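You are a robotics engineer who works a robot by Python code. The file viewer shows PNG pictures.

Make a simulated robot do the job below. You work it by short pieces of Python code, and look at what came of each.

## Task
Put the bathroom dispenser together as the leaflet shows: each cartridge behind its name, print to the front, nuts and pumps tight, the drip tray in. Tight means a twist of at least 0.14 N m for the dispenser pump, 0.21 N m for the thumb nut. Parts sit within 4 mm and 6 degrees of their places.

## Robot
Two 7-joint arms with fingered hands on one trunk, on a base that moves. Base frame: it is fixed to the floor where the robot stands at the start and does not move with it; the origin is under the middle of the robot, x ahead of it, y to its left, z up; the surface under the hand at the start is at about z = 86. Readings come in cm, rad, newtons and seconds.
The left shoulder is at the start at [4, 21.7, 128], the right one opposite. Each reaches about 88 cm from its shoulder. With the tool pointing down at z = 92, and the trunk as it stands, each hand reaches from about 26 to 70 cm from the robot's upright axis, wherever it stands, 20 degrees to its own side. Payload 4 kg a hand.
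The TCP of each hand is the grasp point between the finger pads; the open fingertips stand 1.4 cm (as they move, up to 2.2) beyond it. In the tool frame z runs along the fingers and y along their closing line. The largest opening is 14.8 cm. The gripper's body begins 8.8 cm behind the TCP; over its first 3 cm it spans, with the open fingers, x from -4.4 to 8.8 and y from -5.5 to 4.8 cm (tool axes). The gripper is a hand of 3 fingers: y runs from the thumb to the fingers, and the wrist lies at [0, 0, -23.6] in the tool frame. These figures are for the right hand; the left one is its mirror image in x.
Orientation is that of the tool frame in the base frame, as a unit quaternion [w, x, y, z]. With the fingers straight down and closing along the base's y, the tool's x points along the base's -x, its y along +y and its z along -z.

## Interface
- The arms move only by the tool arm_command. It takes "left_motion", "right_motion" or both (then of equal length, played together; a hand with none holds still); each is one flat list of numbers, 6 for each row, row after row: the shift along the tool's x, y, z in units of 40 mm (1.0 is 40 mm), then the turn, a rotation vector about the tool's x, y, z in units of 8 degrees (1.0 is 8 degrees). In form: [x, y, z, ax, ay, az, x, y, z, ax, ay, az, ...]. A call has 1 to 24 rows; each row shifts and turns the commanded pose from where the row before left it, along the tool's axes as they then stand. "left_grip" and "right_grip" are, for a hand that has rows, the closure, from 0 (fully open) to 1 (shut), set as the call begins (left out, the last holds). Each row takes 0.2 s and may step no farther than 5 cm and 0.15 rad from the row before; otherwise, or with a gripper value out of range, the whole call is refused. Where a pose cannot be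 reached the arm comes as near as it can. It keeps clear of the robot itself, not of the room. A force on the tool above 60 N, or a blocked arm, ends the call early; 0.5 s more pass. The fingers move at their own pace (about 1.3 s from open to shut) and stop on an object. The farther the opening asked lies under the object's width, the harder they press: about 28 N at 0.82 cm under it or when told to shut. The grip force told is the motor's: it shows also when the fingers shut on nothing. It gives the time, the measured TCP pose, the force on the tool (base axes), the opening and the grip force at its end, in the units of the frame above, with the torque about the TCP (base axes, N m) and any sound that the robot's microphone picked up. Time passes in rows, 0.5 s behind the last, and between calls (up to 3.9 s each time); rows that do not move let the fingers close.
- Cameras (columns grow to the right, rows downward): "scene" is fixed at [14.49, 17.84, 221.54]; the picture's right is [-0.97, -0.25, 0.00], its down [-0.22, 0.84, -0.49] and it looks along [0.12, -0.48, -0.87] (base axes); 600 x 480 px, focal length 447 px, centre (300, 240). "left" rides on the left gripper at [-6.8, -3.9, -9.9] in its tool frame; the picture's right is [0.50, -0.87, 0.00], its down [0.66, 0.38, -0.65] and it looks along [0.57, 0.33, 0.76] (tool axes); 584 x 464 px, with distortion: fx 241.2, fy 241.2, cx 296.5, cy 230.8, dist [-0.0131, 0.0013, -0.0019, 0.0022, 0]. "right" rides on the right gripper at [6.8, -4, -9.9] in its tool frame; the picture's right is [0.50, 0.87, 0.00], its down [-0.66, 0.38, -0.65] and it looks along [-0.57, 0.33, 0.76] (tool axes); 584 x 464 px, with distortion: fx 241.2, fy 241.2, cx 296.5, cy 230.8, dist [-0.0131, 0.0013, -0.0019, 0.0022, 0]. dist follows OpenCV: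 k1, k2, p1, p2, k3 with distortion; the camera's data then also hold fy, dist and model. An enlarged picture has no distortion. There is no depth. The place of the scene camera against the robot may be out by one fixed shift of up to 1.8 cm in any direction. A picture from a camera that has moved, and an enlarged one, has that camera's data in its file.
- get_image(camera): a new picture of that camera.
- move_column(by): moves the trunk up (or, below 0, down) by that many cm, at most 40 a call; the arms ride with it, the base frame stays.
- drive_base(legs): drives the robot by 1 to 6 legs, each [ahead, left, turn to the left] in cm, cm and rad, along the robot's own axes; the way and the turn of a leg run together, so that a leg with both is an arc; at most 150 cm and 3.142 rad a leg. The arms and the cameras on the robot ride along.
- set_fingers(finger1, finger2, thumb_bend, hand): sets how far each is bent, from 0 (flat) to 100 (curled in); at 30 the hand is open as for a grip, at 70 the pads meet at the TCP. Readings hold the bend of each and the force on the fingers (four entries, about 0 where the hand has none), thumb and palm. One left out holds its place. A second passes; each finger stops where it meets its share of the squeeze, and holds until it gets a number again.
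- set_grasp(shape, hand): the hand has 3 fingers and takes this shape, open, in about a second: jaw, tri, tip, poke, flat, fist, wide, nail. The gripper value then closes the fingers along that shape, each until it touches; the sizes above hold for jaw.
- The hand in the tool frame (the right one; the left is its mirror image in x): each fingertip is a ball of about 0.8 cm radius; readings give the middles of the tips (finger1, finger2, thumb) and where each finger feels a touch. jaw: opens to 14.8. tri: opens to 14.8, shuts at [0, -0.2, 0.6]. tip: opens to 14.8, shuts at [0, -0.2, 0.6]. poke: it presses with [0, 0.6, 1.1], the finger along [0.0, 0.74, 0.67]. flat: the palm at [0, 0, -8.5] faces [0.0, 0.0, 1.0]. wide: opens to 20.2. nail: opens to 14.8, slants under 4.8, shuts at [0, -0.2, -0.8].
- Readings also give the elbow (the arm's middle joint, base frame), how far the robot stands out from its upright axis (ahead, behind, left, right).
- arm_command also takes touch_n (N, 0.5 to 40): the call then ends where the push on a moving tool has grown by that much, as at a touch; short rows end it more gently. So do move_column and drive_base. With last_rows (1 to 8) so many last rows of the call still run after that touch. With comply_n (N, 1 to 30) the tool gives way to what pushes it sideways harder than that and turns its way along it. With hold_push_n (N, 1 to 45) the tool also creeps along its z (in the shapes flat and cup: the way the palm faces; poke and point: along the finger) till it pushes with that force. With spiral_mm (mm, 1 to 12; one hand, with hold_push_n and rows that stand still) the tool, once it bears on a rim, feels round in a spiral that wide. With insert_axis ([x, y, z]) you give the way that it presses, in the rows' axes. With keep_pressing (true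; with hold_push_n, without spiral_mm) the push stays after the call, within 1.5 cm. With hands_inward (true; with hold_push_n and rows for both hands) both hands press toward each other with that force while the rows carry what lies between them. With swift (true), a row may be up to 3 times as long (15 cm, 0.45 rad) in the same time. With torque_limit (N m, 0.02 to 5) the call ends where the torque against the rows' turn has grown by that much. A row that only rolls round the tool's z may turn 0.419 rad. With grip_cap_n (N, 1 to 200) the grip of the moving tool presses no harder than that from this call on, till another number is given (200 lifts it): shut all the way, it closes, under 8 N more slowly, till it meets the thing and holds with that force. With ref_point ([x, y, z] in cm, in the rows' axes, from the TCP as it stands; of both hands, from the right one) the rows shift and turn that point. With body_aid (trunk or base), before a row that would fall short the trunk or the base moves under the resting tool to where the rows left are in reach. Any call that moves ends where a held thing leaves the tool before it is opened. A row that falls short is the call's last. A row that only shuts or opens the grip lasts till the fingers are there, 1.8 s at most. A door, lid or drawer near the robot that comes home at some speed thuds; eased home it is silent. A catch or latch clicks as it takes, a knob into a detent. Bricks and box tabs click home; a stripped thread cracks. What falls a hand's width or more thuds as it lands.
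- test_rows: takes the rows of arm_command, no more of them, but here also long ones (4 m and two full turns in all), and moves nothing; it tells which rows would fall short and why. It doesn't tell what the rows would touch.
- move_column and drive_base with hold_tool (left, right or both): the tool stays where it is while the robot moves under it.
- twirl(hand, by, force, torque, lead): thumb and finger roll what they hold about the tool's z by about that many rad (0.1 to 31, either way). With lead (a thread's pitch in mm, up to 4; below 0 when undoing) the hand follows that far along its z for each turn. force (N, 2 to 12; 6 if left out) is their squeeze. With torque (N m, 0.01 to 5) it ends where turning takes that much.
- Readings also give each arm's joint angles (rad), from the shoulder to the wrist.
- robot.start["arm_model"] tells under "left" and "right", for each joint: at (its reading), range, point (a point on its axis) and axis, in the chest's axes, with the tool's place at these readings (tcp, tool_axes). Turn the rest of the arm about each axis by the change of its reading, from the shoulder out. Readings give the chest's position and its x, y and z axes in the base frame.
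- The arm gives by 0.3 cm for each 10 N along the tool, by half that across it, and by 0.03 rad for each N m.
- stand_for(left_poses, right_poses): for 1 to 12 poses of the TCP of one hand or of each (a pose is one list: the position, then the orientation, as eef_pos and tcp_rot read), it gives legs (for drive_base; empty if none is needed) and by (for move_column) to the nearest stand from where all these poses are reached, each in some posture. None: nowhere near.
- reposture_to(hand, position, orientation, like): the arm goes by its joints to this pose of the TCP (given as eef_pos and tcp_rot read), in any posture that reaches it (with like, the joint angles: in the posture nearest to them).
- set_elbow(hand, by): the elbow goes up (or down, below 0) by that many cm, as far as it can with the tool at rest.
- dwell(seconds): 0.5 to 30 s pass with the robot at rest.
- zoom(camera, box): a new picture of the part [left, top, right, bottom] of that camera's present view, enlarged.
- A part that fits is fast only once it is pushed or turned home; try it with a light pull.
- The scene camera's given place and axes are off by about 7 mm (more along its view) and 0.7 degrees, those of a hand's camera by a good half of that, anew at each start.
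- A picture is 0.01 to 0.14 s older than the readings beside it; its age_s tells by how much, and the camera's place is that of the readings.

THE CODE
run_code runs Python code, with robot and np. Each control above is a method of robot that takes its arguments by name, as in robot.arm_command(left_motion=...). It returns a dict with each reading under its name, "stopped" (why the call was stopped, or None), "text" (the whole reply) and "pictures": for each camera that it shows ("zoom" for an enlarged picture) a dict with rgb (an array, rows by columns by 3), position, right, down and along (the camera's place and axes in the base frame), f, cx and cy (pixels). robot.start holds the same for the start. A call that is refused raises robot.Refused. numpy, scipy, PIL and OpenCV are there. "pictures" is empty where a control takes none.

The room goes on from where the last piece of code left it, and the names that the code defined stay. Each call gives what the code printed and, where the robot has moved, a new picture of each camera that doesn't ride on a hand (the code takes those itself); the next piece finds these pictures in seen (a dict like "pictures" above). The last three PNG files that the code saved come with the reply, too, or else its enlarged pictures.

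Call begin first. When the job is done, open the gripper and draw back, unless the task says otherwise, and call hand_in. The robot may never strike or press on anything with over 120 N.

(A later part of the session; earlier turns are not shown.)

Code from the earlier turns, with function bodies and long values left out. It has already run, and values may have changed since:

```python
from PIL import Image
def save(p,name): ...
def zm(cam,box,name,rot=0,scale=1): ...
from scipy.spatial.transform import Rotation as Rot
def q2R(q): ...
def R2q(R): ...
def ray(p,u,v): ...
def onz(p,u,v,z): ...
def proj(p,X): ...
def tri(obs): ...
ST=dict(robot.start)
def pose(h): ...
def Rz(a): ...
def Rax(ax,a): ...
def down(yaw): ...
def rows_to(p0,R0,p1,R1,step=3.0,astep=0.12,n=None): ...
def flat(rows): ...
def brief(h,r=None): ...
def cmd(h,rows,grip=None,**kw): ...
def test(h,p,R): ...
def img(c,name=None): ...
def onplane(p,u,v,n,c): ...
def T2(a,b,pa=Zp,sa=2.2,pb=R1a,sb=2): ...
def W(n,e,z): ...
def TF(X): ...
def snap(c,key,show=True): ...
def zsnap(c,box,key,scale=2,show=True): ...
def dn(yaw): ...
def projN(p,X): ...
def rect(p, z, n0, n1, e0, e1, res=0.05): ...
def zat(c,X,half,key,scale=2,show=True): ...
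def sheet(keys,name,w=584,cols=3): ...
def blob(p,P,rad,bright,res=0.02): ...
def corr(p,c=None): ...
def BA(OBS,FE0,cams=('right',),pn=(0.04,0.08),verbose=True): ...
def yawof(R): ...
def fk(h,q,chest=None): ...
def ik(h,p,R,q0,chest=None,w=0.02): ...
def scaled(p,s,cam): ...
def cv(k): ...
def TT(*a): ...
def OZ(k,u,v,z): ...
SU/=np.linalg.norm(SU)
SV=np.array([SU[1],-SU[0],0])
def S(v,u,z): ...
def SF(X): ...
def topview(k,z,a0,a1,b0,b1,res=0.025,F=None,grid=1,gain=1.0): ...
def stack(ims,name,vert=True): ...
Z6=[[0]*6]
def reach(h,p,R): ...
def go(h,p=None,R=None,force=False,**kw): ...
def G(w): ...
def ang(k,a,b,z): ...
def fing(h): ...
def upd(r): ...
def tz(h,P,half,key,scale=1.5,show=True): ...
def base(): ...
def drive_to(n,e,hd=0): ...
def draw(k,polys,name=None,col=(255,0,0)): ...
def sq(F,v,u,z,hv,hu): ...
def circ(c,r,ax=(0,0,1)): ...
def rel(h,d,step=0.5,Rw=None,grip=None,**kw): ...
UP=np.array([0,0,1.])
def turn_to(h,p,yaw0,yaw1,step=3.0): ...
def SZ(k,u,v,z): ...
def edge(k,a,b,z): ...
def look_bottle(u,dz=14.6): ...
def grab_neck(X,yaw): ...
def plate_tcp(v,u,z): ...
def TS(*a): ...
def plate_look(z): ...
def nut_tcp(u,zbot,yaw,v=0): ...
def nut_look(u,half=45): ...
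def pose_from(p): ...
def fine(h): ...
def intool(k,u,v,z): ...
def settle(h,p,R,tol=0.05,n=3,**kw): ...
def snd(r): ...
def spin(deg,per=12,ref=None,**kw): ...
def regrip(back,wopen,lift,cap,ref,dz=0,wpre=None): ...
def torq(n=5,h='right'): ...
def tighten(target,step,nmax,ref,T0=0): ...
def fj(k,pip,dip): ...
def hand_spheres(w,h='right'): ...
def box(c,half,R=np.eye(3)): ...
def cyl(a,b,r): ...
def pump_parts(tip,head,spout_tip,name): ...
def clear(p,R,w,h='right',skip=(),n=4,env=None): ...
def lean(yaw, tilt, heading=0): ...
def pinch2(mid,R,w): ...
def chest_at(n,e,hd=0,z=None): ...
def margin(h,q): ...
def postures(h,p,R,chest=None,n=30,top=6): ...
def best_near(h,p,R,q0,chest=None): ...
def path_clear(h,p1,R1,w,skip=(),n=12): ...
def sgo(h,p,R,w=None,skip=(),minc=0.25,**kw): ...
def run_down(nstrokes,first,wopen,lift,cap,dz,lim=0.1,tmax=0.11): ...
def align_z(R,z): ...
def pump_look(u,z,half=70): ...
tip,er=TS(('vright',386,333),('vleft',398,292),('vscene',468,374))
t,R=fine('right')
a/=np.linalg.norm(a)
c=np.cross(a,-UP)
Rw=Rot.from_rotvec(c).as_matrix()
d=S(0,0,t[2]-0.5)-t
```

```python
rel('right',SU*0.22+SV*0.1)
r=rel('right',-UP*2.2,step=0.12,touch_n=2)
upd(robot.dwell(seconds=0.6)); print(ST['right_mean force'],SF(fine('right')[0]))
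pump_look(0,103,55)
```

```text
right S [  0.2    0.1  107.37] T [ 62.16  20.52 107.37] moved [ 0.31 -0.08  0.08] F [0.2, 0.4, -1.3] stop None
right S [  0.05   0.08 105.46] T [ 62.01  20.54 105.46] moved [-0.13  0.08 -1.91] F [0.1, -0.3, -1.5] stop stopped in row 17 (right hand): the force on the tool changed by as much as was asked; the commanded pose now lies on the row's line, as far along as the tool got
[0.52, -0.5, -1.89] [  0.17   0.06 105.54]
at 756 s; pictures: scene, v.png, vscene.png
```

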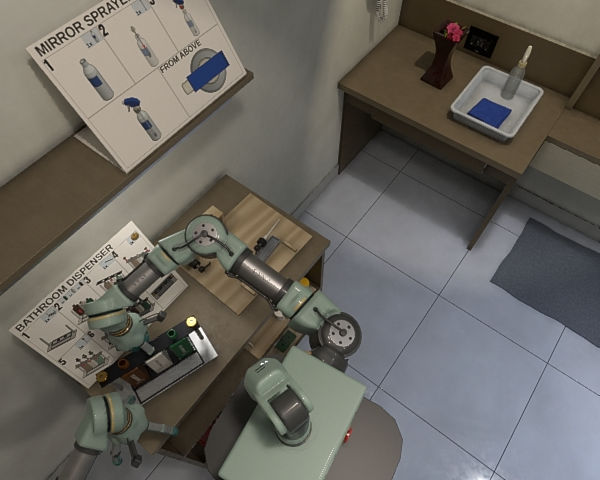

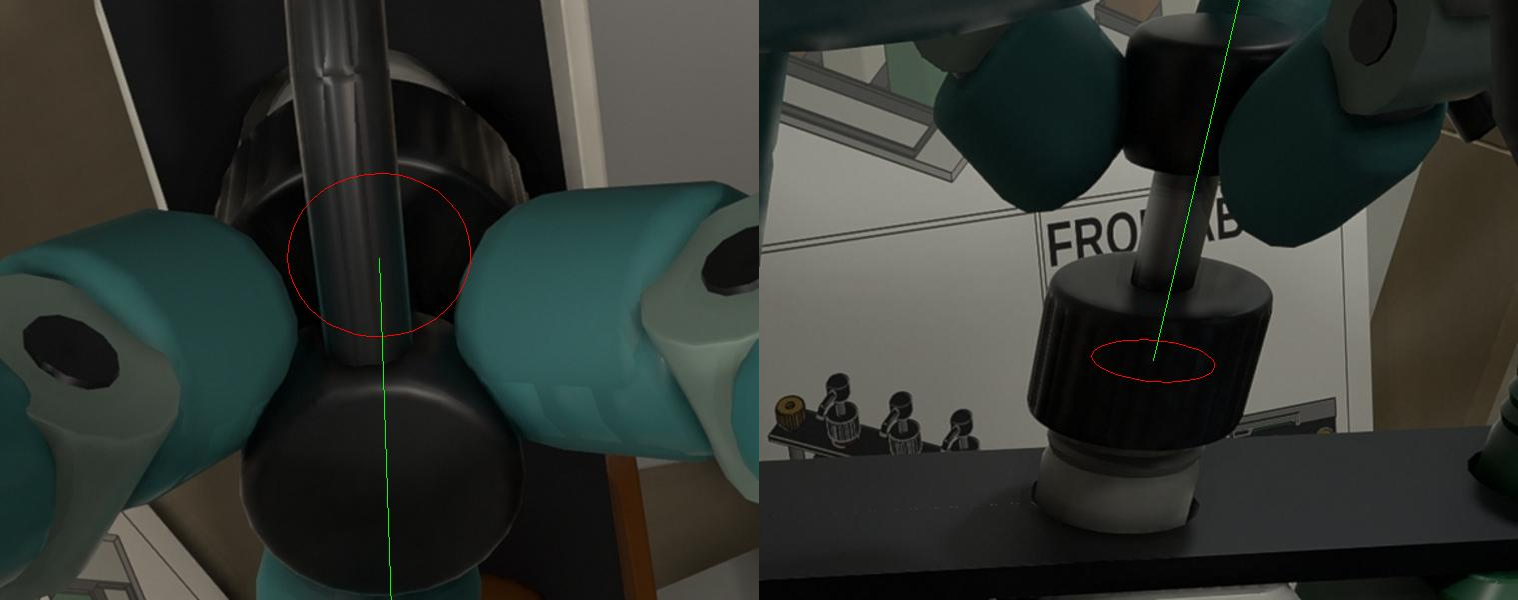

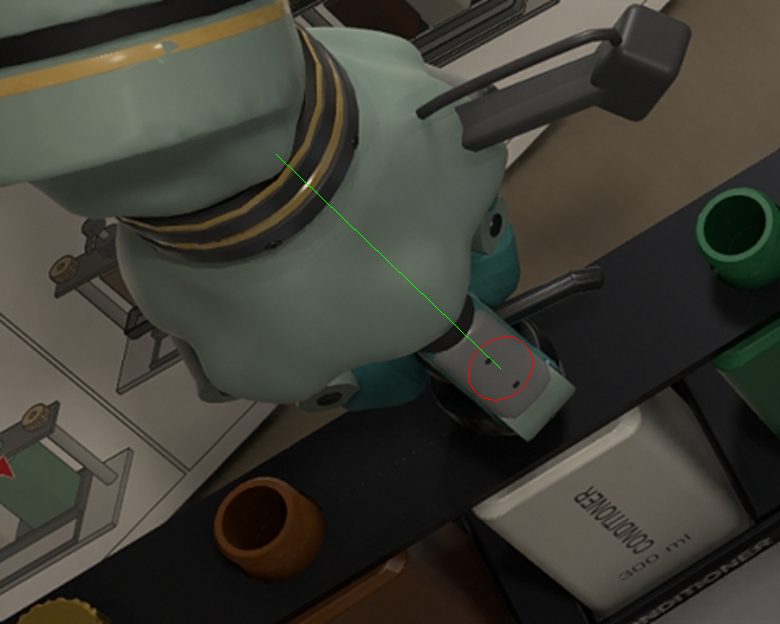

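```python
cmd('right',Z6*3,G(4.4))
t,R=fine('right'); go('right',S(0,0,108),dn(30),step=1)
def spout_view(u,key='k1',zs=105.0,show=True):
    zat('right',S(0,u,zs),120,key,1.3,False)
    I=topview(key,zs,-5.5,5.5,u-5.5,u+5.5,res=0.018,F=S,gain=1.8)
    if show: I.save(key+'.png')
    return I
I1=spout_view(0,'k1',show=False)
turn_to('right',S(0,0,108),30,274)
print([l for l in ST['text'].split('\n') if 'allow' in l])
I2=spout_view(0,'k2',show=False); stack([I1,I2],'s.png',False)
zsnap('scene',[110,310,190,375],'k3',1.3)
```

```text
right p [ 65.03  -5.19 107.97] z [-0.   -0.01 -1.  ] y [-0.13  0.99 -0.01] F [-0.3, -0.4, -0.5] T [0.04, 0.01, 0.0] w 4.53 gf 0.1 stop None
   err [-0.01 -0.19 -0.03] deg 0.36
right p [ 65.    -4.86 108.02] z [ 0.  0. -1.] y [ 0.95 -0.32  0.  ] F [1.3, -0.9, 0.4] T [-0.02, 0.0, -0.04] w 4.53 gf 0.1 stop None
   err [-0.04  0.14  0.02] deg 0.23
["right joints allow a turn about the tool's z of: [5.76, -0.698]"]
at 766 s; pictures: scene, s.png, k3.png
```

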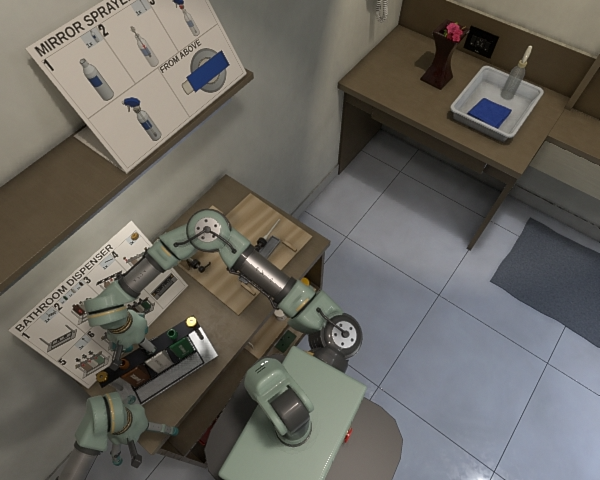

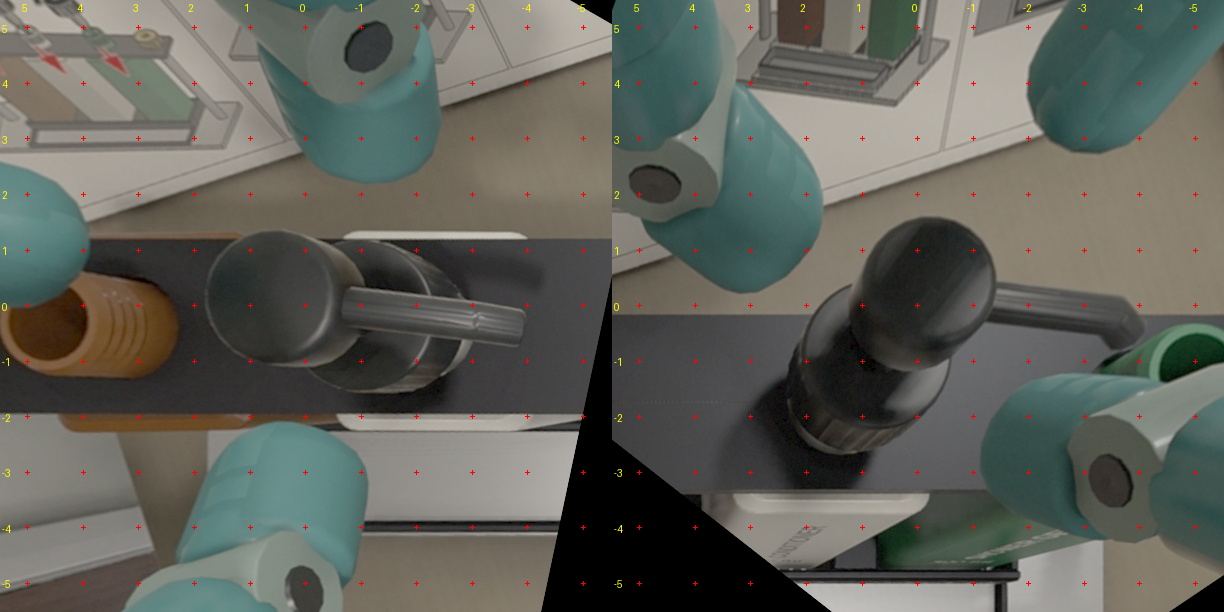

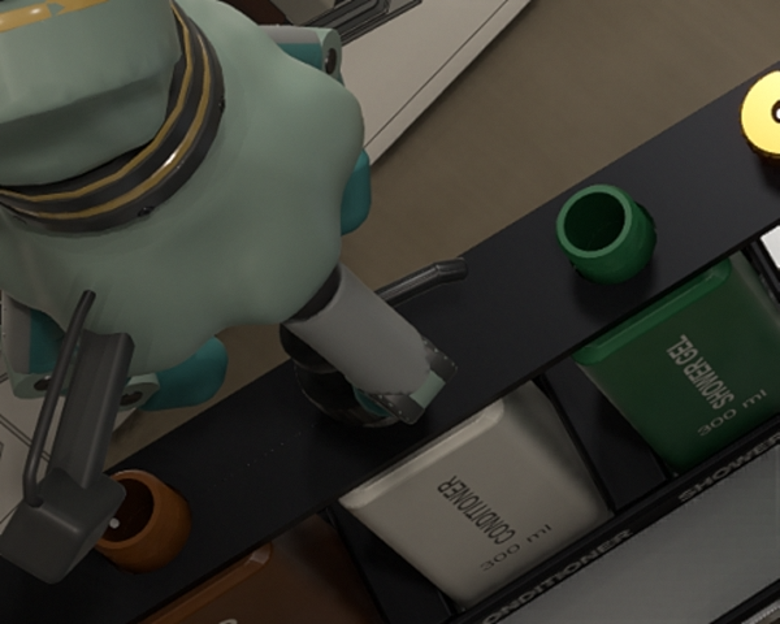

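```python
def pump_grip(u,yaw,z,cap=10):
    t,R=fine('right'); r=go('right',S(0.03,u,z),dn(yaw),step=0.5,touch_n=2,quiet=True); assert not r['stopped'],r['text']
    cmd('right',Z6*2,G(3.4),grip_cap_n=cap); cmd('right',Z6*4,1.0,grip_cap_n=cap); fing('right'); print('w',ST['right_grip_width'],ST['right_mean force'],SF(pose('right')[0]))
pump_grip(0,274,102.6)
REF=[0,-0.05,0]; TURN=0
def stroke(deg,lim=0.08,tmax=0.09,seg=80):
    global TURN
    done=0
    while done<deg-1:
        d=min(seg,deg-done); y0=yawof(pose('right')[1])
        r=spin(d,per=8,ref=REF,hold_push_n=1.5,torque_limit=lim)
        dd=(y0-yawof(pose('right')[1])+30)%360-30; TURN+=dd; done+=d
        if r['stopped']: return True
        if ST['right_ft_torque'][2]>tmax-0.03 and torq(4)[0][2]>tmax: return True
    return False
print(stroke(240),TURN); fing('right')
pump_look(0,103,55)
```

```text
{'bend': [63.0, 64.0, 61.0], 'finger forces': [5.1, 3.9, 0.0, 0.1, 4.7, 0.1], 'fingertips': [[1.86, 1.05, 0.53], [-1.81, 0.97, 0.42], [-0.04, -2.16, 0.48]], 'touch': [[1.38, 0.77, 0.48], [-1.25, 0.78, 0.4], [0.08, -1.6, 0.46]]}
w 3.22 [0.03, 0.16, 0.16] [  0.15  -0.3  102.61]
yaw 194.2 S [  0.16  -0.19 102.39] F [0.9, 2.4, 1.0] T [0.06, 0.01, 0.01] None []
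yaw 113.9 S [  0.13  -0.01 102.5 ] F [0.4, 2.9, 0.6] T [0.03, 0.0, 0.03] None []
yaw 34.1 S [  0.18  -0.05 102.37] F [1.4, 3.2, 0.2] T [0.05, 0.01, 0.04] None []
False 239.9244213749124
{'bend': [63.0, 64.0, 62.0], 'finger forces': [9.3, 7.8, 0.0, 0.0, 6.8, 0.0], 'fingertips': [[1.73, 1.04, 0.53], [-1.68, 1.08, 0.48], [-0.04, -2.16, 0.48]], 'touch': [[1.3, 0.8, 0.5], [-1.28, 0.71, 0.52], [0.09, -1.67, 0.41]]}
at 779 s; pictures: scene, v.png, vscene.png
```

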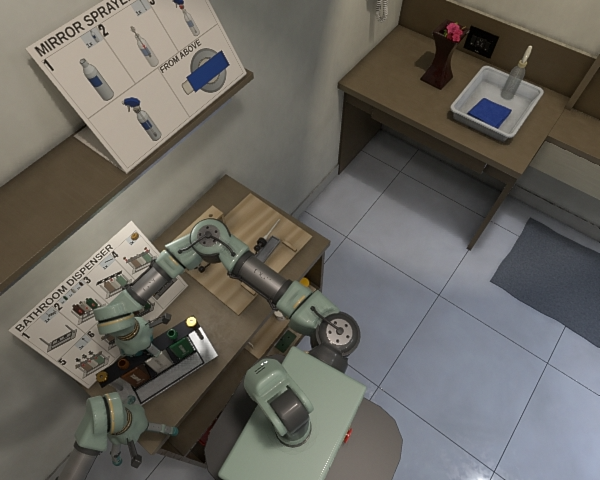

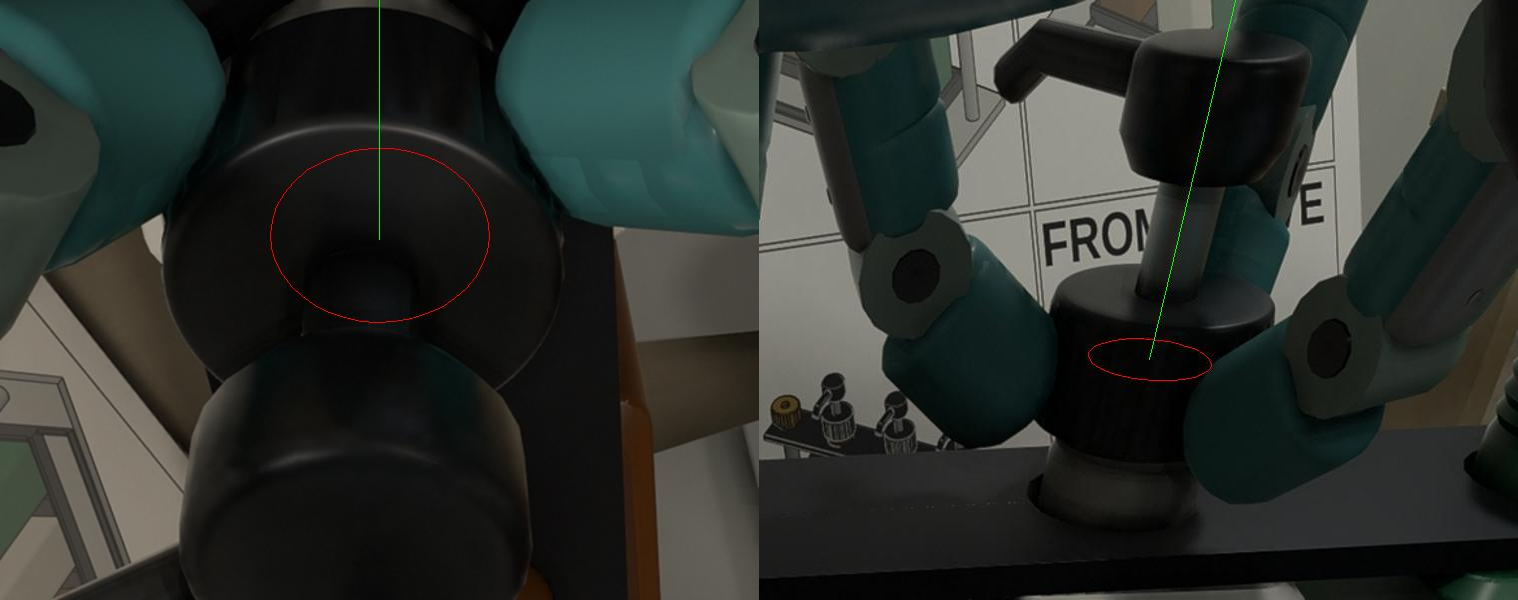

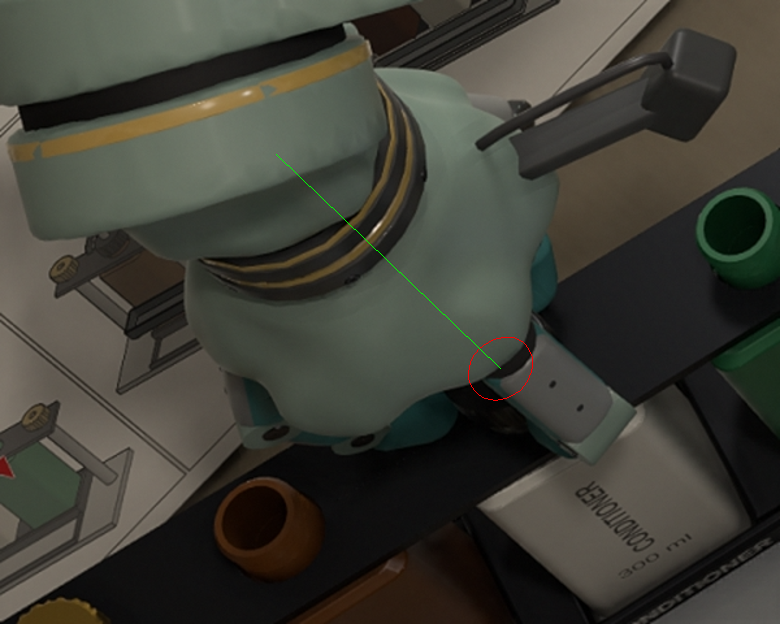

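```python
def pump_regrip(u,back,z,cap=10,du=0.0,look=None):
    cmd('right',Z6*3,G(4.3))
    r=rel('right',UP*(107.7-pose('right')[0][2]),step=1.3); assert not r['stopped']
    y=(yawof(pose('right')[1])+60)%360-60
    if look: spout_view(u,look)
    turn_to('right',S(0.03,u+du,107.7),y,y+back)
    pump_grip(u+du,y+back,z,cap)
pump_regrip(0,240,102.5,du=0.1)
print(stroke(240),TURN); fing('right')
pump_look(0,103,55)
```

```text
right S [  0.24  -0.14 107.86] T [ 62.12  20.27 107.86] moved [ 0.09 -0.16  5.62] F [-0.2, 0.4, -0.5] stop None
right p [ 65.18  -4.76 107.66] z [ 0. -0. -1.] y [ 0.95 -0.32  0.  ] F [0.3, 0.0, -0.4] T [0.02, 0.0, 0.01] w 4.1 gf 0.0 stop None
   err [ 0.05  0.19 -0.04] deg 0.26
{'bend': [64.0, 63.0, 61.0], 'finger forces': [5.3, 5.8, 0.0, 0.1, 6.2, 0.0], 'fingertips': [[1.87, 0.95, 0.56], [-1.76, 0.92, 0.46], [-0.03, -2.17, 0.54]], 'touch': [[1.38, 0.72, 0.51], [-1.34, 0.73, 0.48], [-0.03, -1.63, 0.46]]}
w 3.14 [-0.16, -0.04, 0.12] [  0.07   0.17 102.35]
yaw 194.2 S [  0.1    0.04 102.4 ] F [-0.7, -1.2, -0.1] T [0.01, -0.02, 0.0] None []
yaw 114.0 S [  0.05  -0.02 102.32] F [-2.1, 0.8, -0.3] T [-0.02, 0.01, 0.05] None []
yaw 34.1 S [  0.06   0.15 102.13] F [-0.4, -0.3, 2.0] T [0.01, 0.04, 0.03] None []
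False 479.91532096693675
{'bend': [64.0, 64.0, 61.0], 'finger forces': [7.1, 7.8, 0.0, 0.0, 9.4, 0.0], 'fingertips': [[1.75, 0.95, 0.54], [-1.76, 0.92, 0.46], [-0.03, -2.17, 0.54]], 'touch': [[1.28, 0.7, 0.52], [-1.38, 0.58, 0.38], [0.07, -1.75, 0.49]]}
at 803 s; pictures: scene, v.png, vscene.png
```

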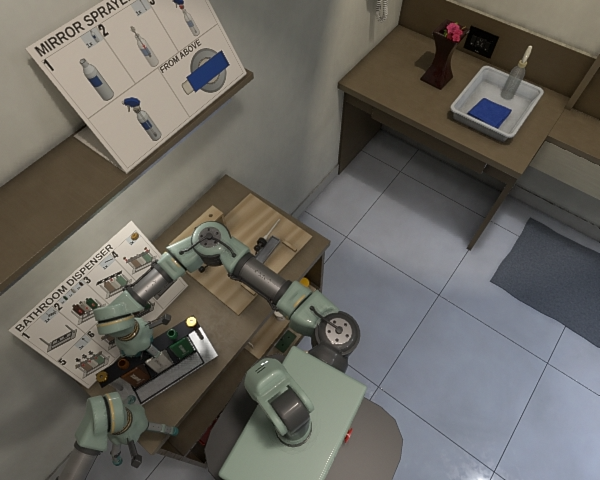

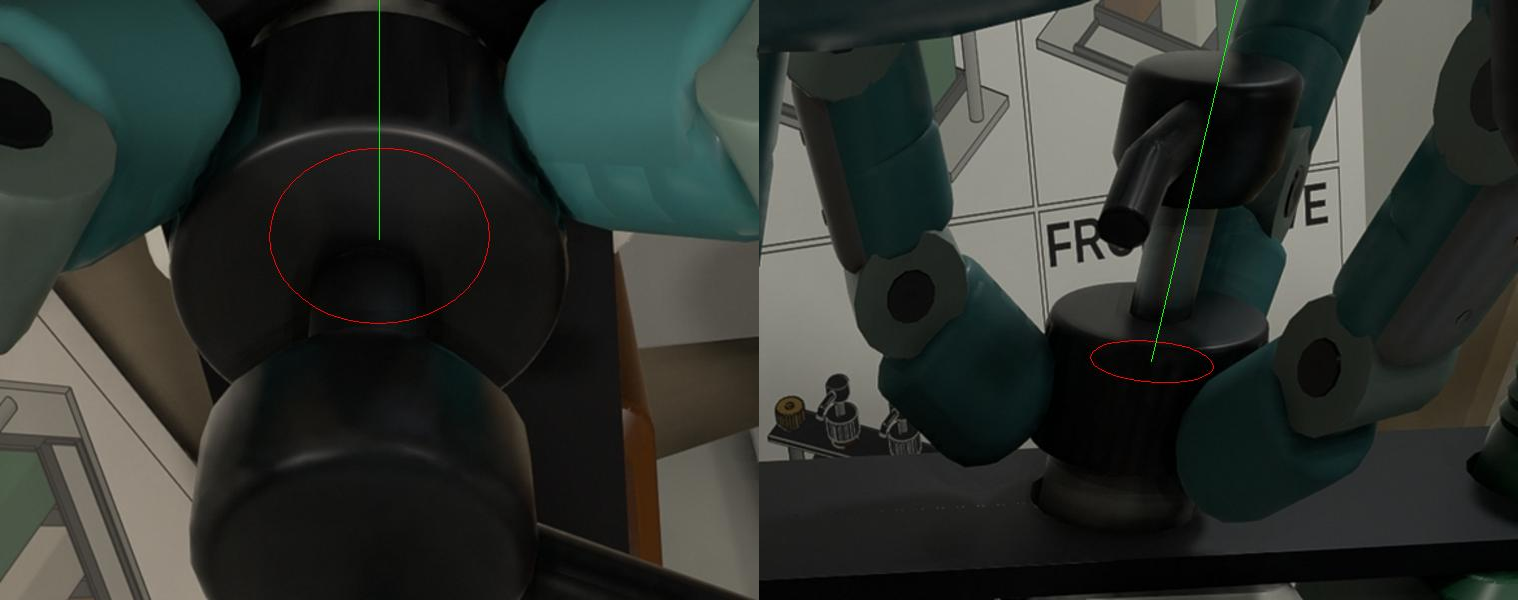

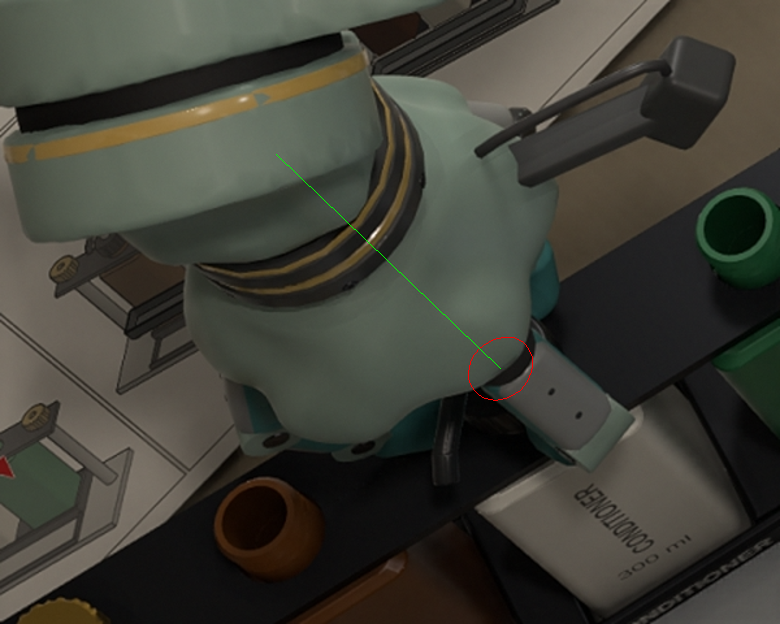

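```python
pump_regrip(0,240,102.3,du=0.05)
print(stroke(240,lim=0.06,tmax=0.07,seg=48),TURN); fing('right')
print(torq(8))
pump_look(0,103,55)
```

```text
right S [ -0.02   0.09 107.83] T [ 61.95  20.58 107.83] moved [-0.03 -0.08  5.69] F [0.4, 1.5, 0.3] stop None
right p [ 65.02  -5.16 107.82] z [-0.  0. -1.] y [ 0.95 -0.32 -0.  ] F [-0.2, -0.1, 0.6] T [-0.01, 0.02, -0.01] w 4.43 gf 0.1 stop None
   err [-0.08 -0.17  0.12] deg 0.26
{'bend': [63.0, 63.0, 63.0], 'finger forces': [8.6, 10.0, 0.0, 0.1, 10.0, 0.1], 'fingertips': [[1.88, 1.07, 0.6], [-1.82, 1.06, 0.61], [-0.04, -2.09, 0.68]], 'touch': [[1.25, 0.82, 0.55], [-1.36, 0.75, 0.64], [-0.05, -1.55, 0.69]]}
w 2.5 [-0.29, -0.07, 0.14] [  0.17   0.19 102.23]
yaw 226.1 S [  0.06   0.05 102.22] F [0.2, 0.4, 2.3] T [-0.01, 0.01, -0.01] None []
yaw 178.1 S [  0.08   0.02 102.2 ] F [0.3, -0.1, 0.4] T [-0.01, 0.02, 0.01] None []
yaw 130.1 S [  0.01   0.   102.15] F [-1.0, -1.1, 3.0] T [0.03, 0.03, 0.01] None []
yaw 82.0 S [  0.03   0.08 102.12] F [-0.9, -0.6, 1.4] T [-0.01, 0.06, 0.03] None []
yaw 38.8 S [ -0.     0.12 102.09] F [-1.1, -0.5, 1.1] T [-0.03, 0.0, 0.08] stopped in row 6 (right hand): the torque grew by the amount asked; the commanded pose is now the measured one []
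True 715.0124096380832
{'bend': [63.0, 63.0, 63.0], 'finger forces': [8.7, 10.8, 0.2, 0.0, 11.2, 0.0], 'fingertips': [[1.91, 1.01, 0.58], [-1.76, 1.09, 0.64], [-0.04, -2.09, 0.68]], 'touch': [[1.4, 0.58, 0.57], [-1.26, 0.78, 0.61], [-0.04, -1.6, 0.58]]}
(array([-0.01,  0.03,  0.13]), array([-0.71, -0.36,  0.66]))
at 833 s; pictures: scene, v.png, vscene.png
```

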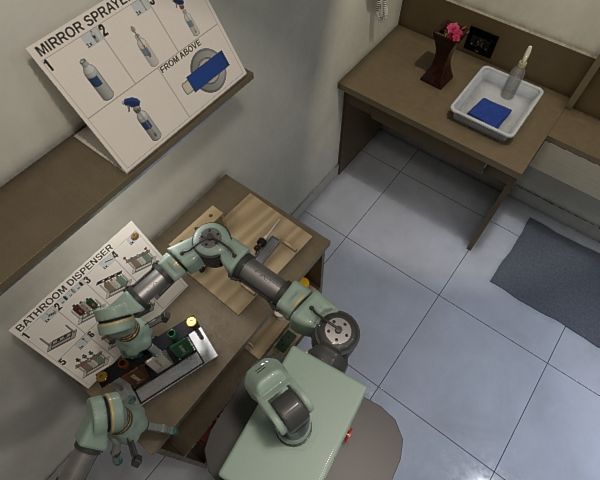

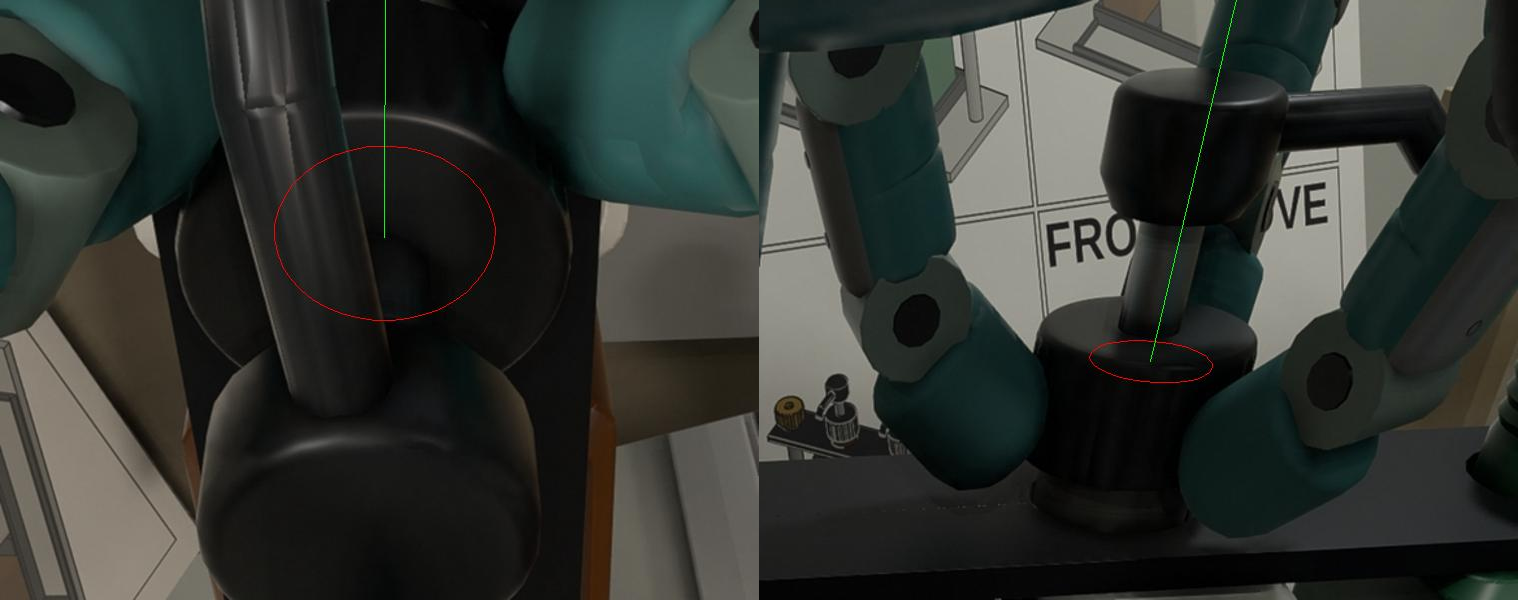

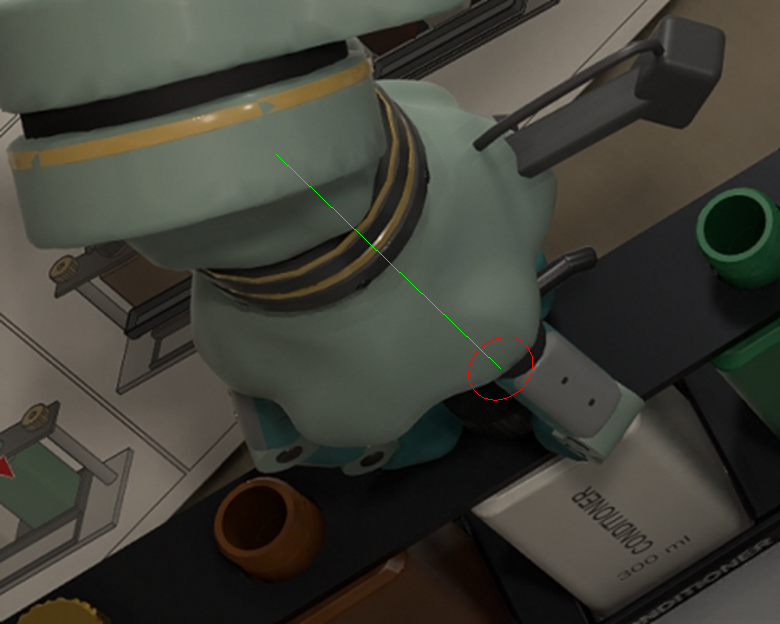

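```python
import inspect
print(TURN)
print(pose('right'))
```

```text
715.0124096380832
(array([ 65.03,  -4.93, 102.06]), array([[-0.96, -0.28, -0.  ],
       [-0.28,  0.96, -0.  ],
       [ 0.  , -0.  , -1.  ]]))
at 833 s; pictures: none, as the robot has not moved
```

```python
cmd('right',Z6*3,1.0,grip_cap_n=20); fing('right'); print(torq(4))
y0=yawof(pose('right')[1])
tighten(0.19,3,8,REF)
print('turned',(y0-yawof(pose('right')[1])+30)%360-30)
pump_look(0,104)
spout_view(0,'k1')
```

```text
{'bend': [64.0, 63.0, 63.0], 'finger forces': [16.6, 18.3, 0.0, 0.0, 20.4, 0.0], 'fingertips': [[1.68, 1.01, 0.55], [-1.81, 0.99, 0.6], [-0.04, -2.09, 0.68]], 'touch': [[1.32, 0.66, 0.61], [-1.37, 0.69, 0.56], [0.04, -1.59, 0.67]]}
(array([-0.03,  0.01,  0.15]), array([-1.32, -0.08, -0.12]))
0 yaw 36.4 Tz 0.166 [-1.96 -0.27 -0.07] [] None
1 yaw 33.6 Tz 0.219 [-1.67 -0.5   0.19] [] None
turned 5.530424323883082
at 846 s; pictures: scene, v.png, vscene.png, k1.png
```

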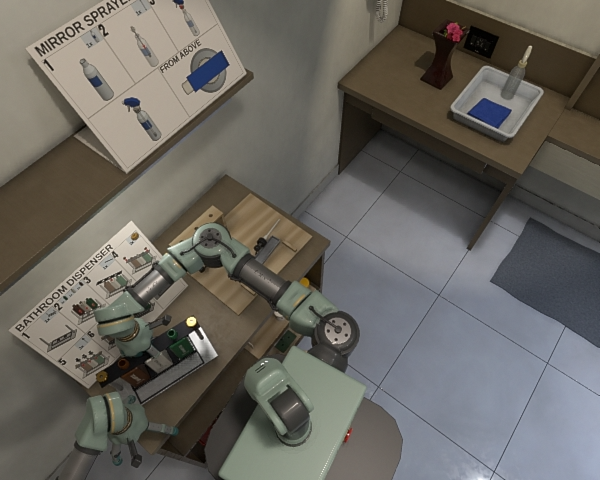

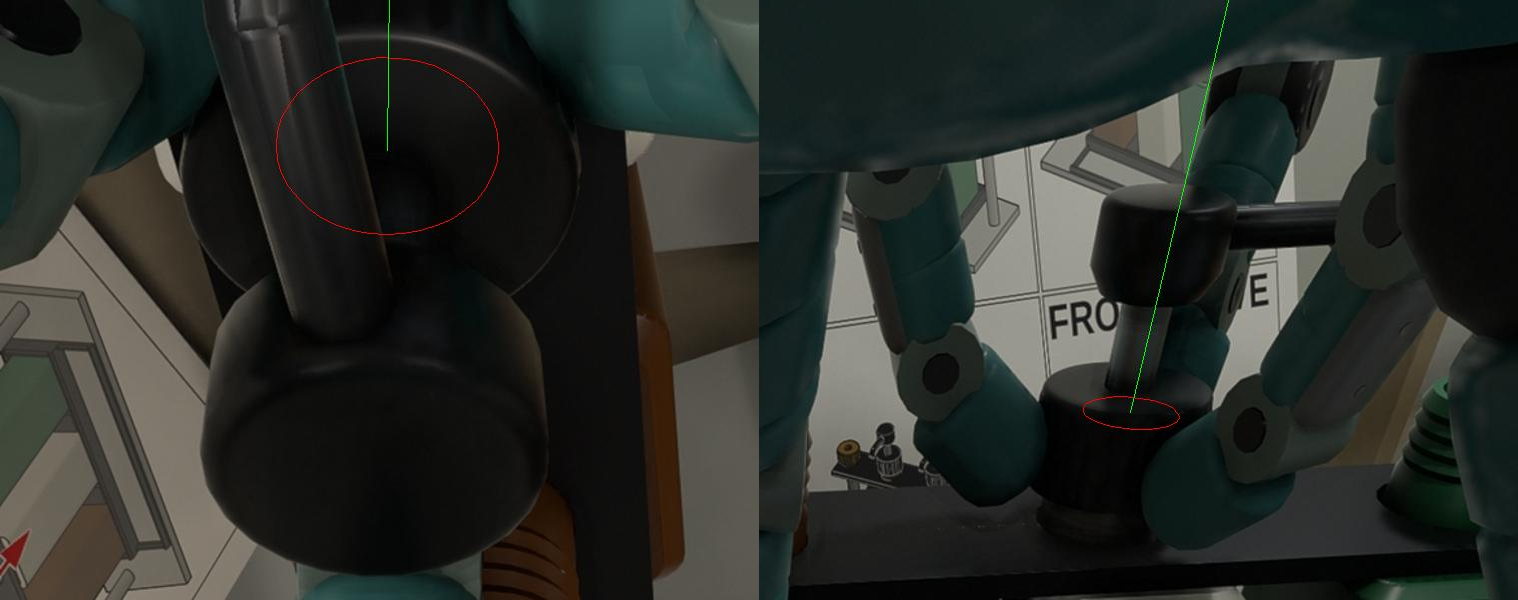

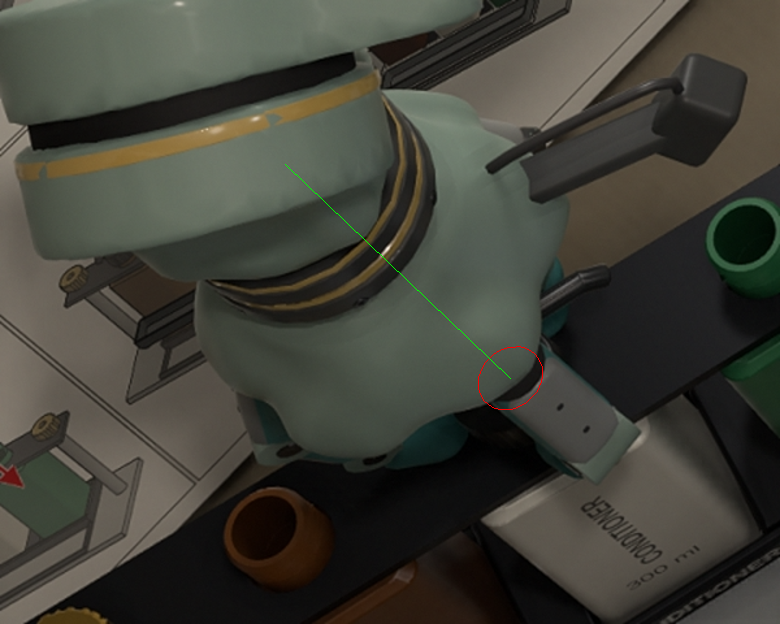

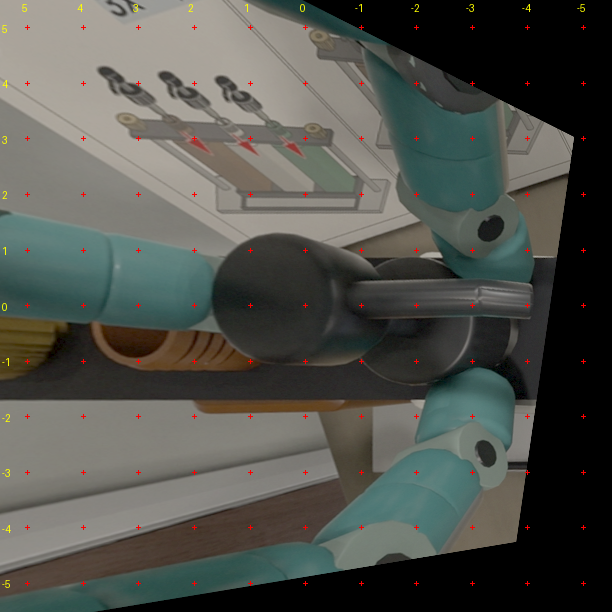

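```python
def unspin(deg,per=8,pitch=0.3,**kw):
    n=int(np.ceil(abs(deg)/per)); d=deg/n
    rows=[[0,0,-pitch*d/360/4,0,0,-d/8]]*n
    for i in range(0,n,10):
        r=cmd('right',rows[i:i+10],ref_point=[float(x) for x in REF],**kw)
        t,R=pose('right'); print('yaw %.1f'%(yawof(R)%360),'S',SF(t),'F',ST['right_force'],'T',ST['right_ft_torque'],r['stopped'],snd(r))
        if r['stopped']: break
    return r
unspin(12,per=3)
print(torq(3))
cmd('right',Z6*2,1.0,grip_cap_n=10)
unspin(228,torque_limit=0.12)
print(torq(3)); fing('right')
pump_look(0,104)
```

```text
yaw 44.8 S [ -0.13   0.21 102.14] F [-4.5, -0.9, 0.0] T [0.01, -0.01, -0.02] None []
(array([ 0.02,  0.03, -0.09]), array([-4.12, -0.98,  0.16]))
yaw 123.6 S [  0.07   0.04 102.1 ] F [0.4, -0.9, 0.5] T [0.0, 0.07, -0.02] None []
yaw 202.2 S [ -0.02   0.04 102.34] F [0.7, -0.7, 0.1] T [-0.05, -0.01, -0.05] None []
yaw 272.9 S [ -0.03   0.1  102.39] F [-0.9, -0.7, 0.1] T [-0.03, -0.04, -0.05] None []
(array([-0.02, -0.02, -0.02]), array([-0.09, -0.4 , -0.06]))
{'bend': [63.0, 62.0, 63.0], 'finger forces': [9.0, 11.0, 0.0, 0.1, 9.3, 0.1], 'fingertips': [[1.68, 1.09, 0.61], [-1.89, 1.12, 0.64], [0.04, -1.94, 0.62]], 'touch': [[1.26, 0.84, 0.6], [-1.37, 0.83, 0.55], [-0.12, -1.54, 0.64]]}
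at 859 s; pictures: scene, v.png, vscene.png
```

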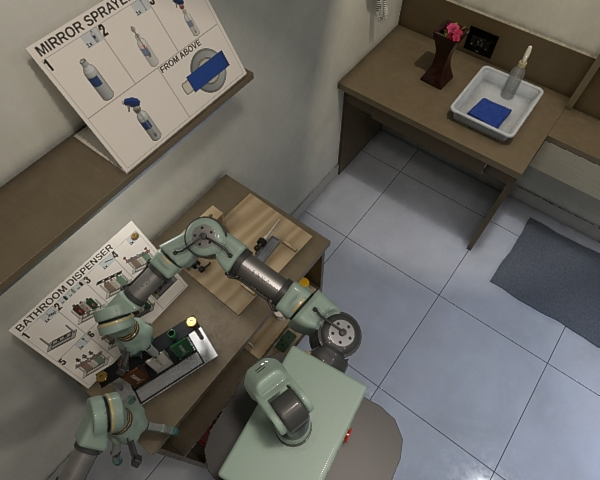

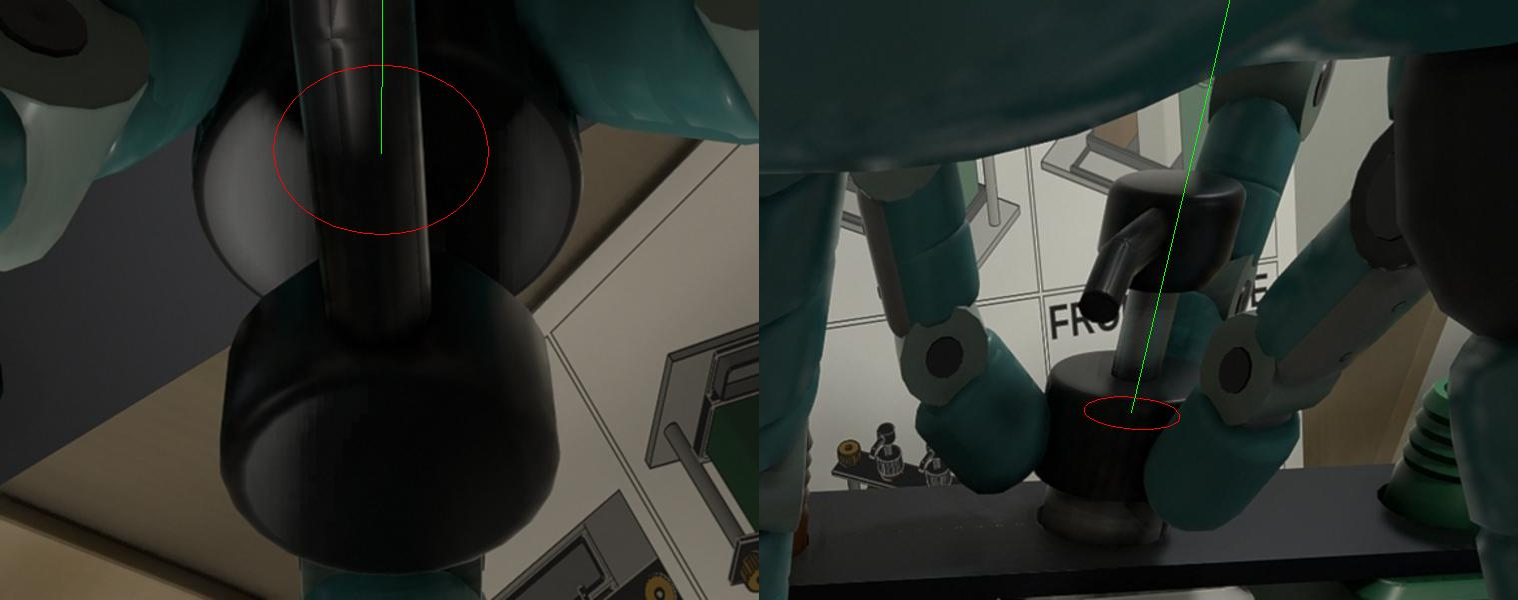

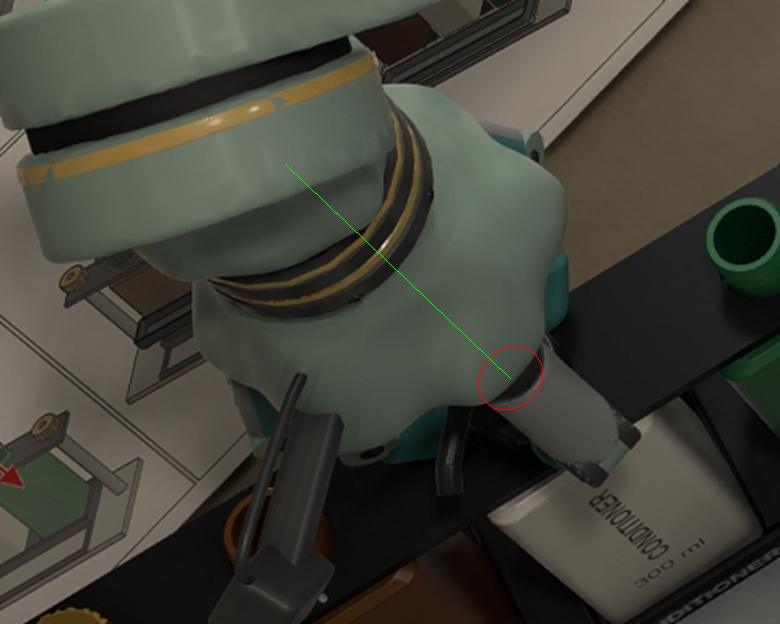

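```python
pump_regrip(0,-240,102.4,cap=10,du=0.05)
unspin(240,torque_limit=0.12)
print(torq(3)); fing('right')
pump_look(0,104)
```

```text
right S [  0.12   0.22 107.71] T [ 62.12  20.65 107.71] moved [ 0.14 -0.02  5.31] F [0.1, 1.1, 0.1] stop None
right p [ 65.09  -5.   107.65] z [ 0.01 -0.01 -1.  ] y [-0.18  0.98 -0.01] F [0.1, -0.1, 1.4] T [0.01, 0.01, 0.01] w 4.29 gf 0.1 stop None
   err [-0.01 -0.01 -0.05] deg 0.62
{'bend': [63.0, 63.0, 62.0], 'finger forces': [8.6, 7.9, 0.0, 0.1, 8.7, 0.0], 'fingertips': [[1.82, 1.14, 0.54], [-1.78, 1.09, 0.49], [-0.03, -2.1, 0.42]], 'touch': [[1.41, 0.85, 0.53], [-1.41, 0.7, 0.47], [0.03, -1.56, 0.57]]}
w 2.94 [0.0, -0.22, -0.02] [  0.24   0.07 102.41]
yaw 113.3 S [  0.02   0.01 102.53] F [-1.4, -0.7, -2.8] T [0.03, 0.0, -0.08] None []
yaw 193.1 S [  0.05  -0.04 102.6 ] F [-2.6, -1.5, -0.1] T [0.01, -0.01, -0.04] None []
yaw 273.1 S [  0.06   0.16 102.77] F [-1.9, 0.2, 0.1] T [-0.02, 0.03, -0.01] None []
(array([-0.  , -0.  , -0.01]), array([-1.31, -0.06,  0.06]))
{'bend': [63.0, 63.0, 62.0], 'finger forces': [8.3, 7.2, 0.0, 0.0, 9.5, 0.0], 'fingertips': [[1.8, 1.02, 0.51], [-1.78, 1.09, 0.49], [-0.03, -2.1, 0.42]], 'touch': [[1.19, 0.68, 0.52], [-1.41, 0.7, 0.57], [-0.02, -1.59, 0.5]]}
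at 885 s; pictures: scene, v.png, vscene.png
```

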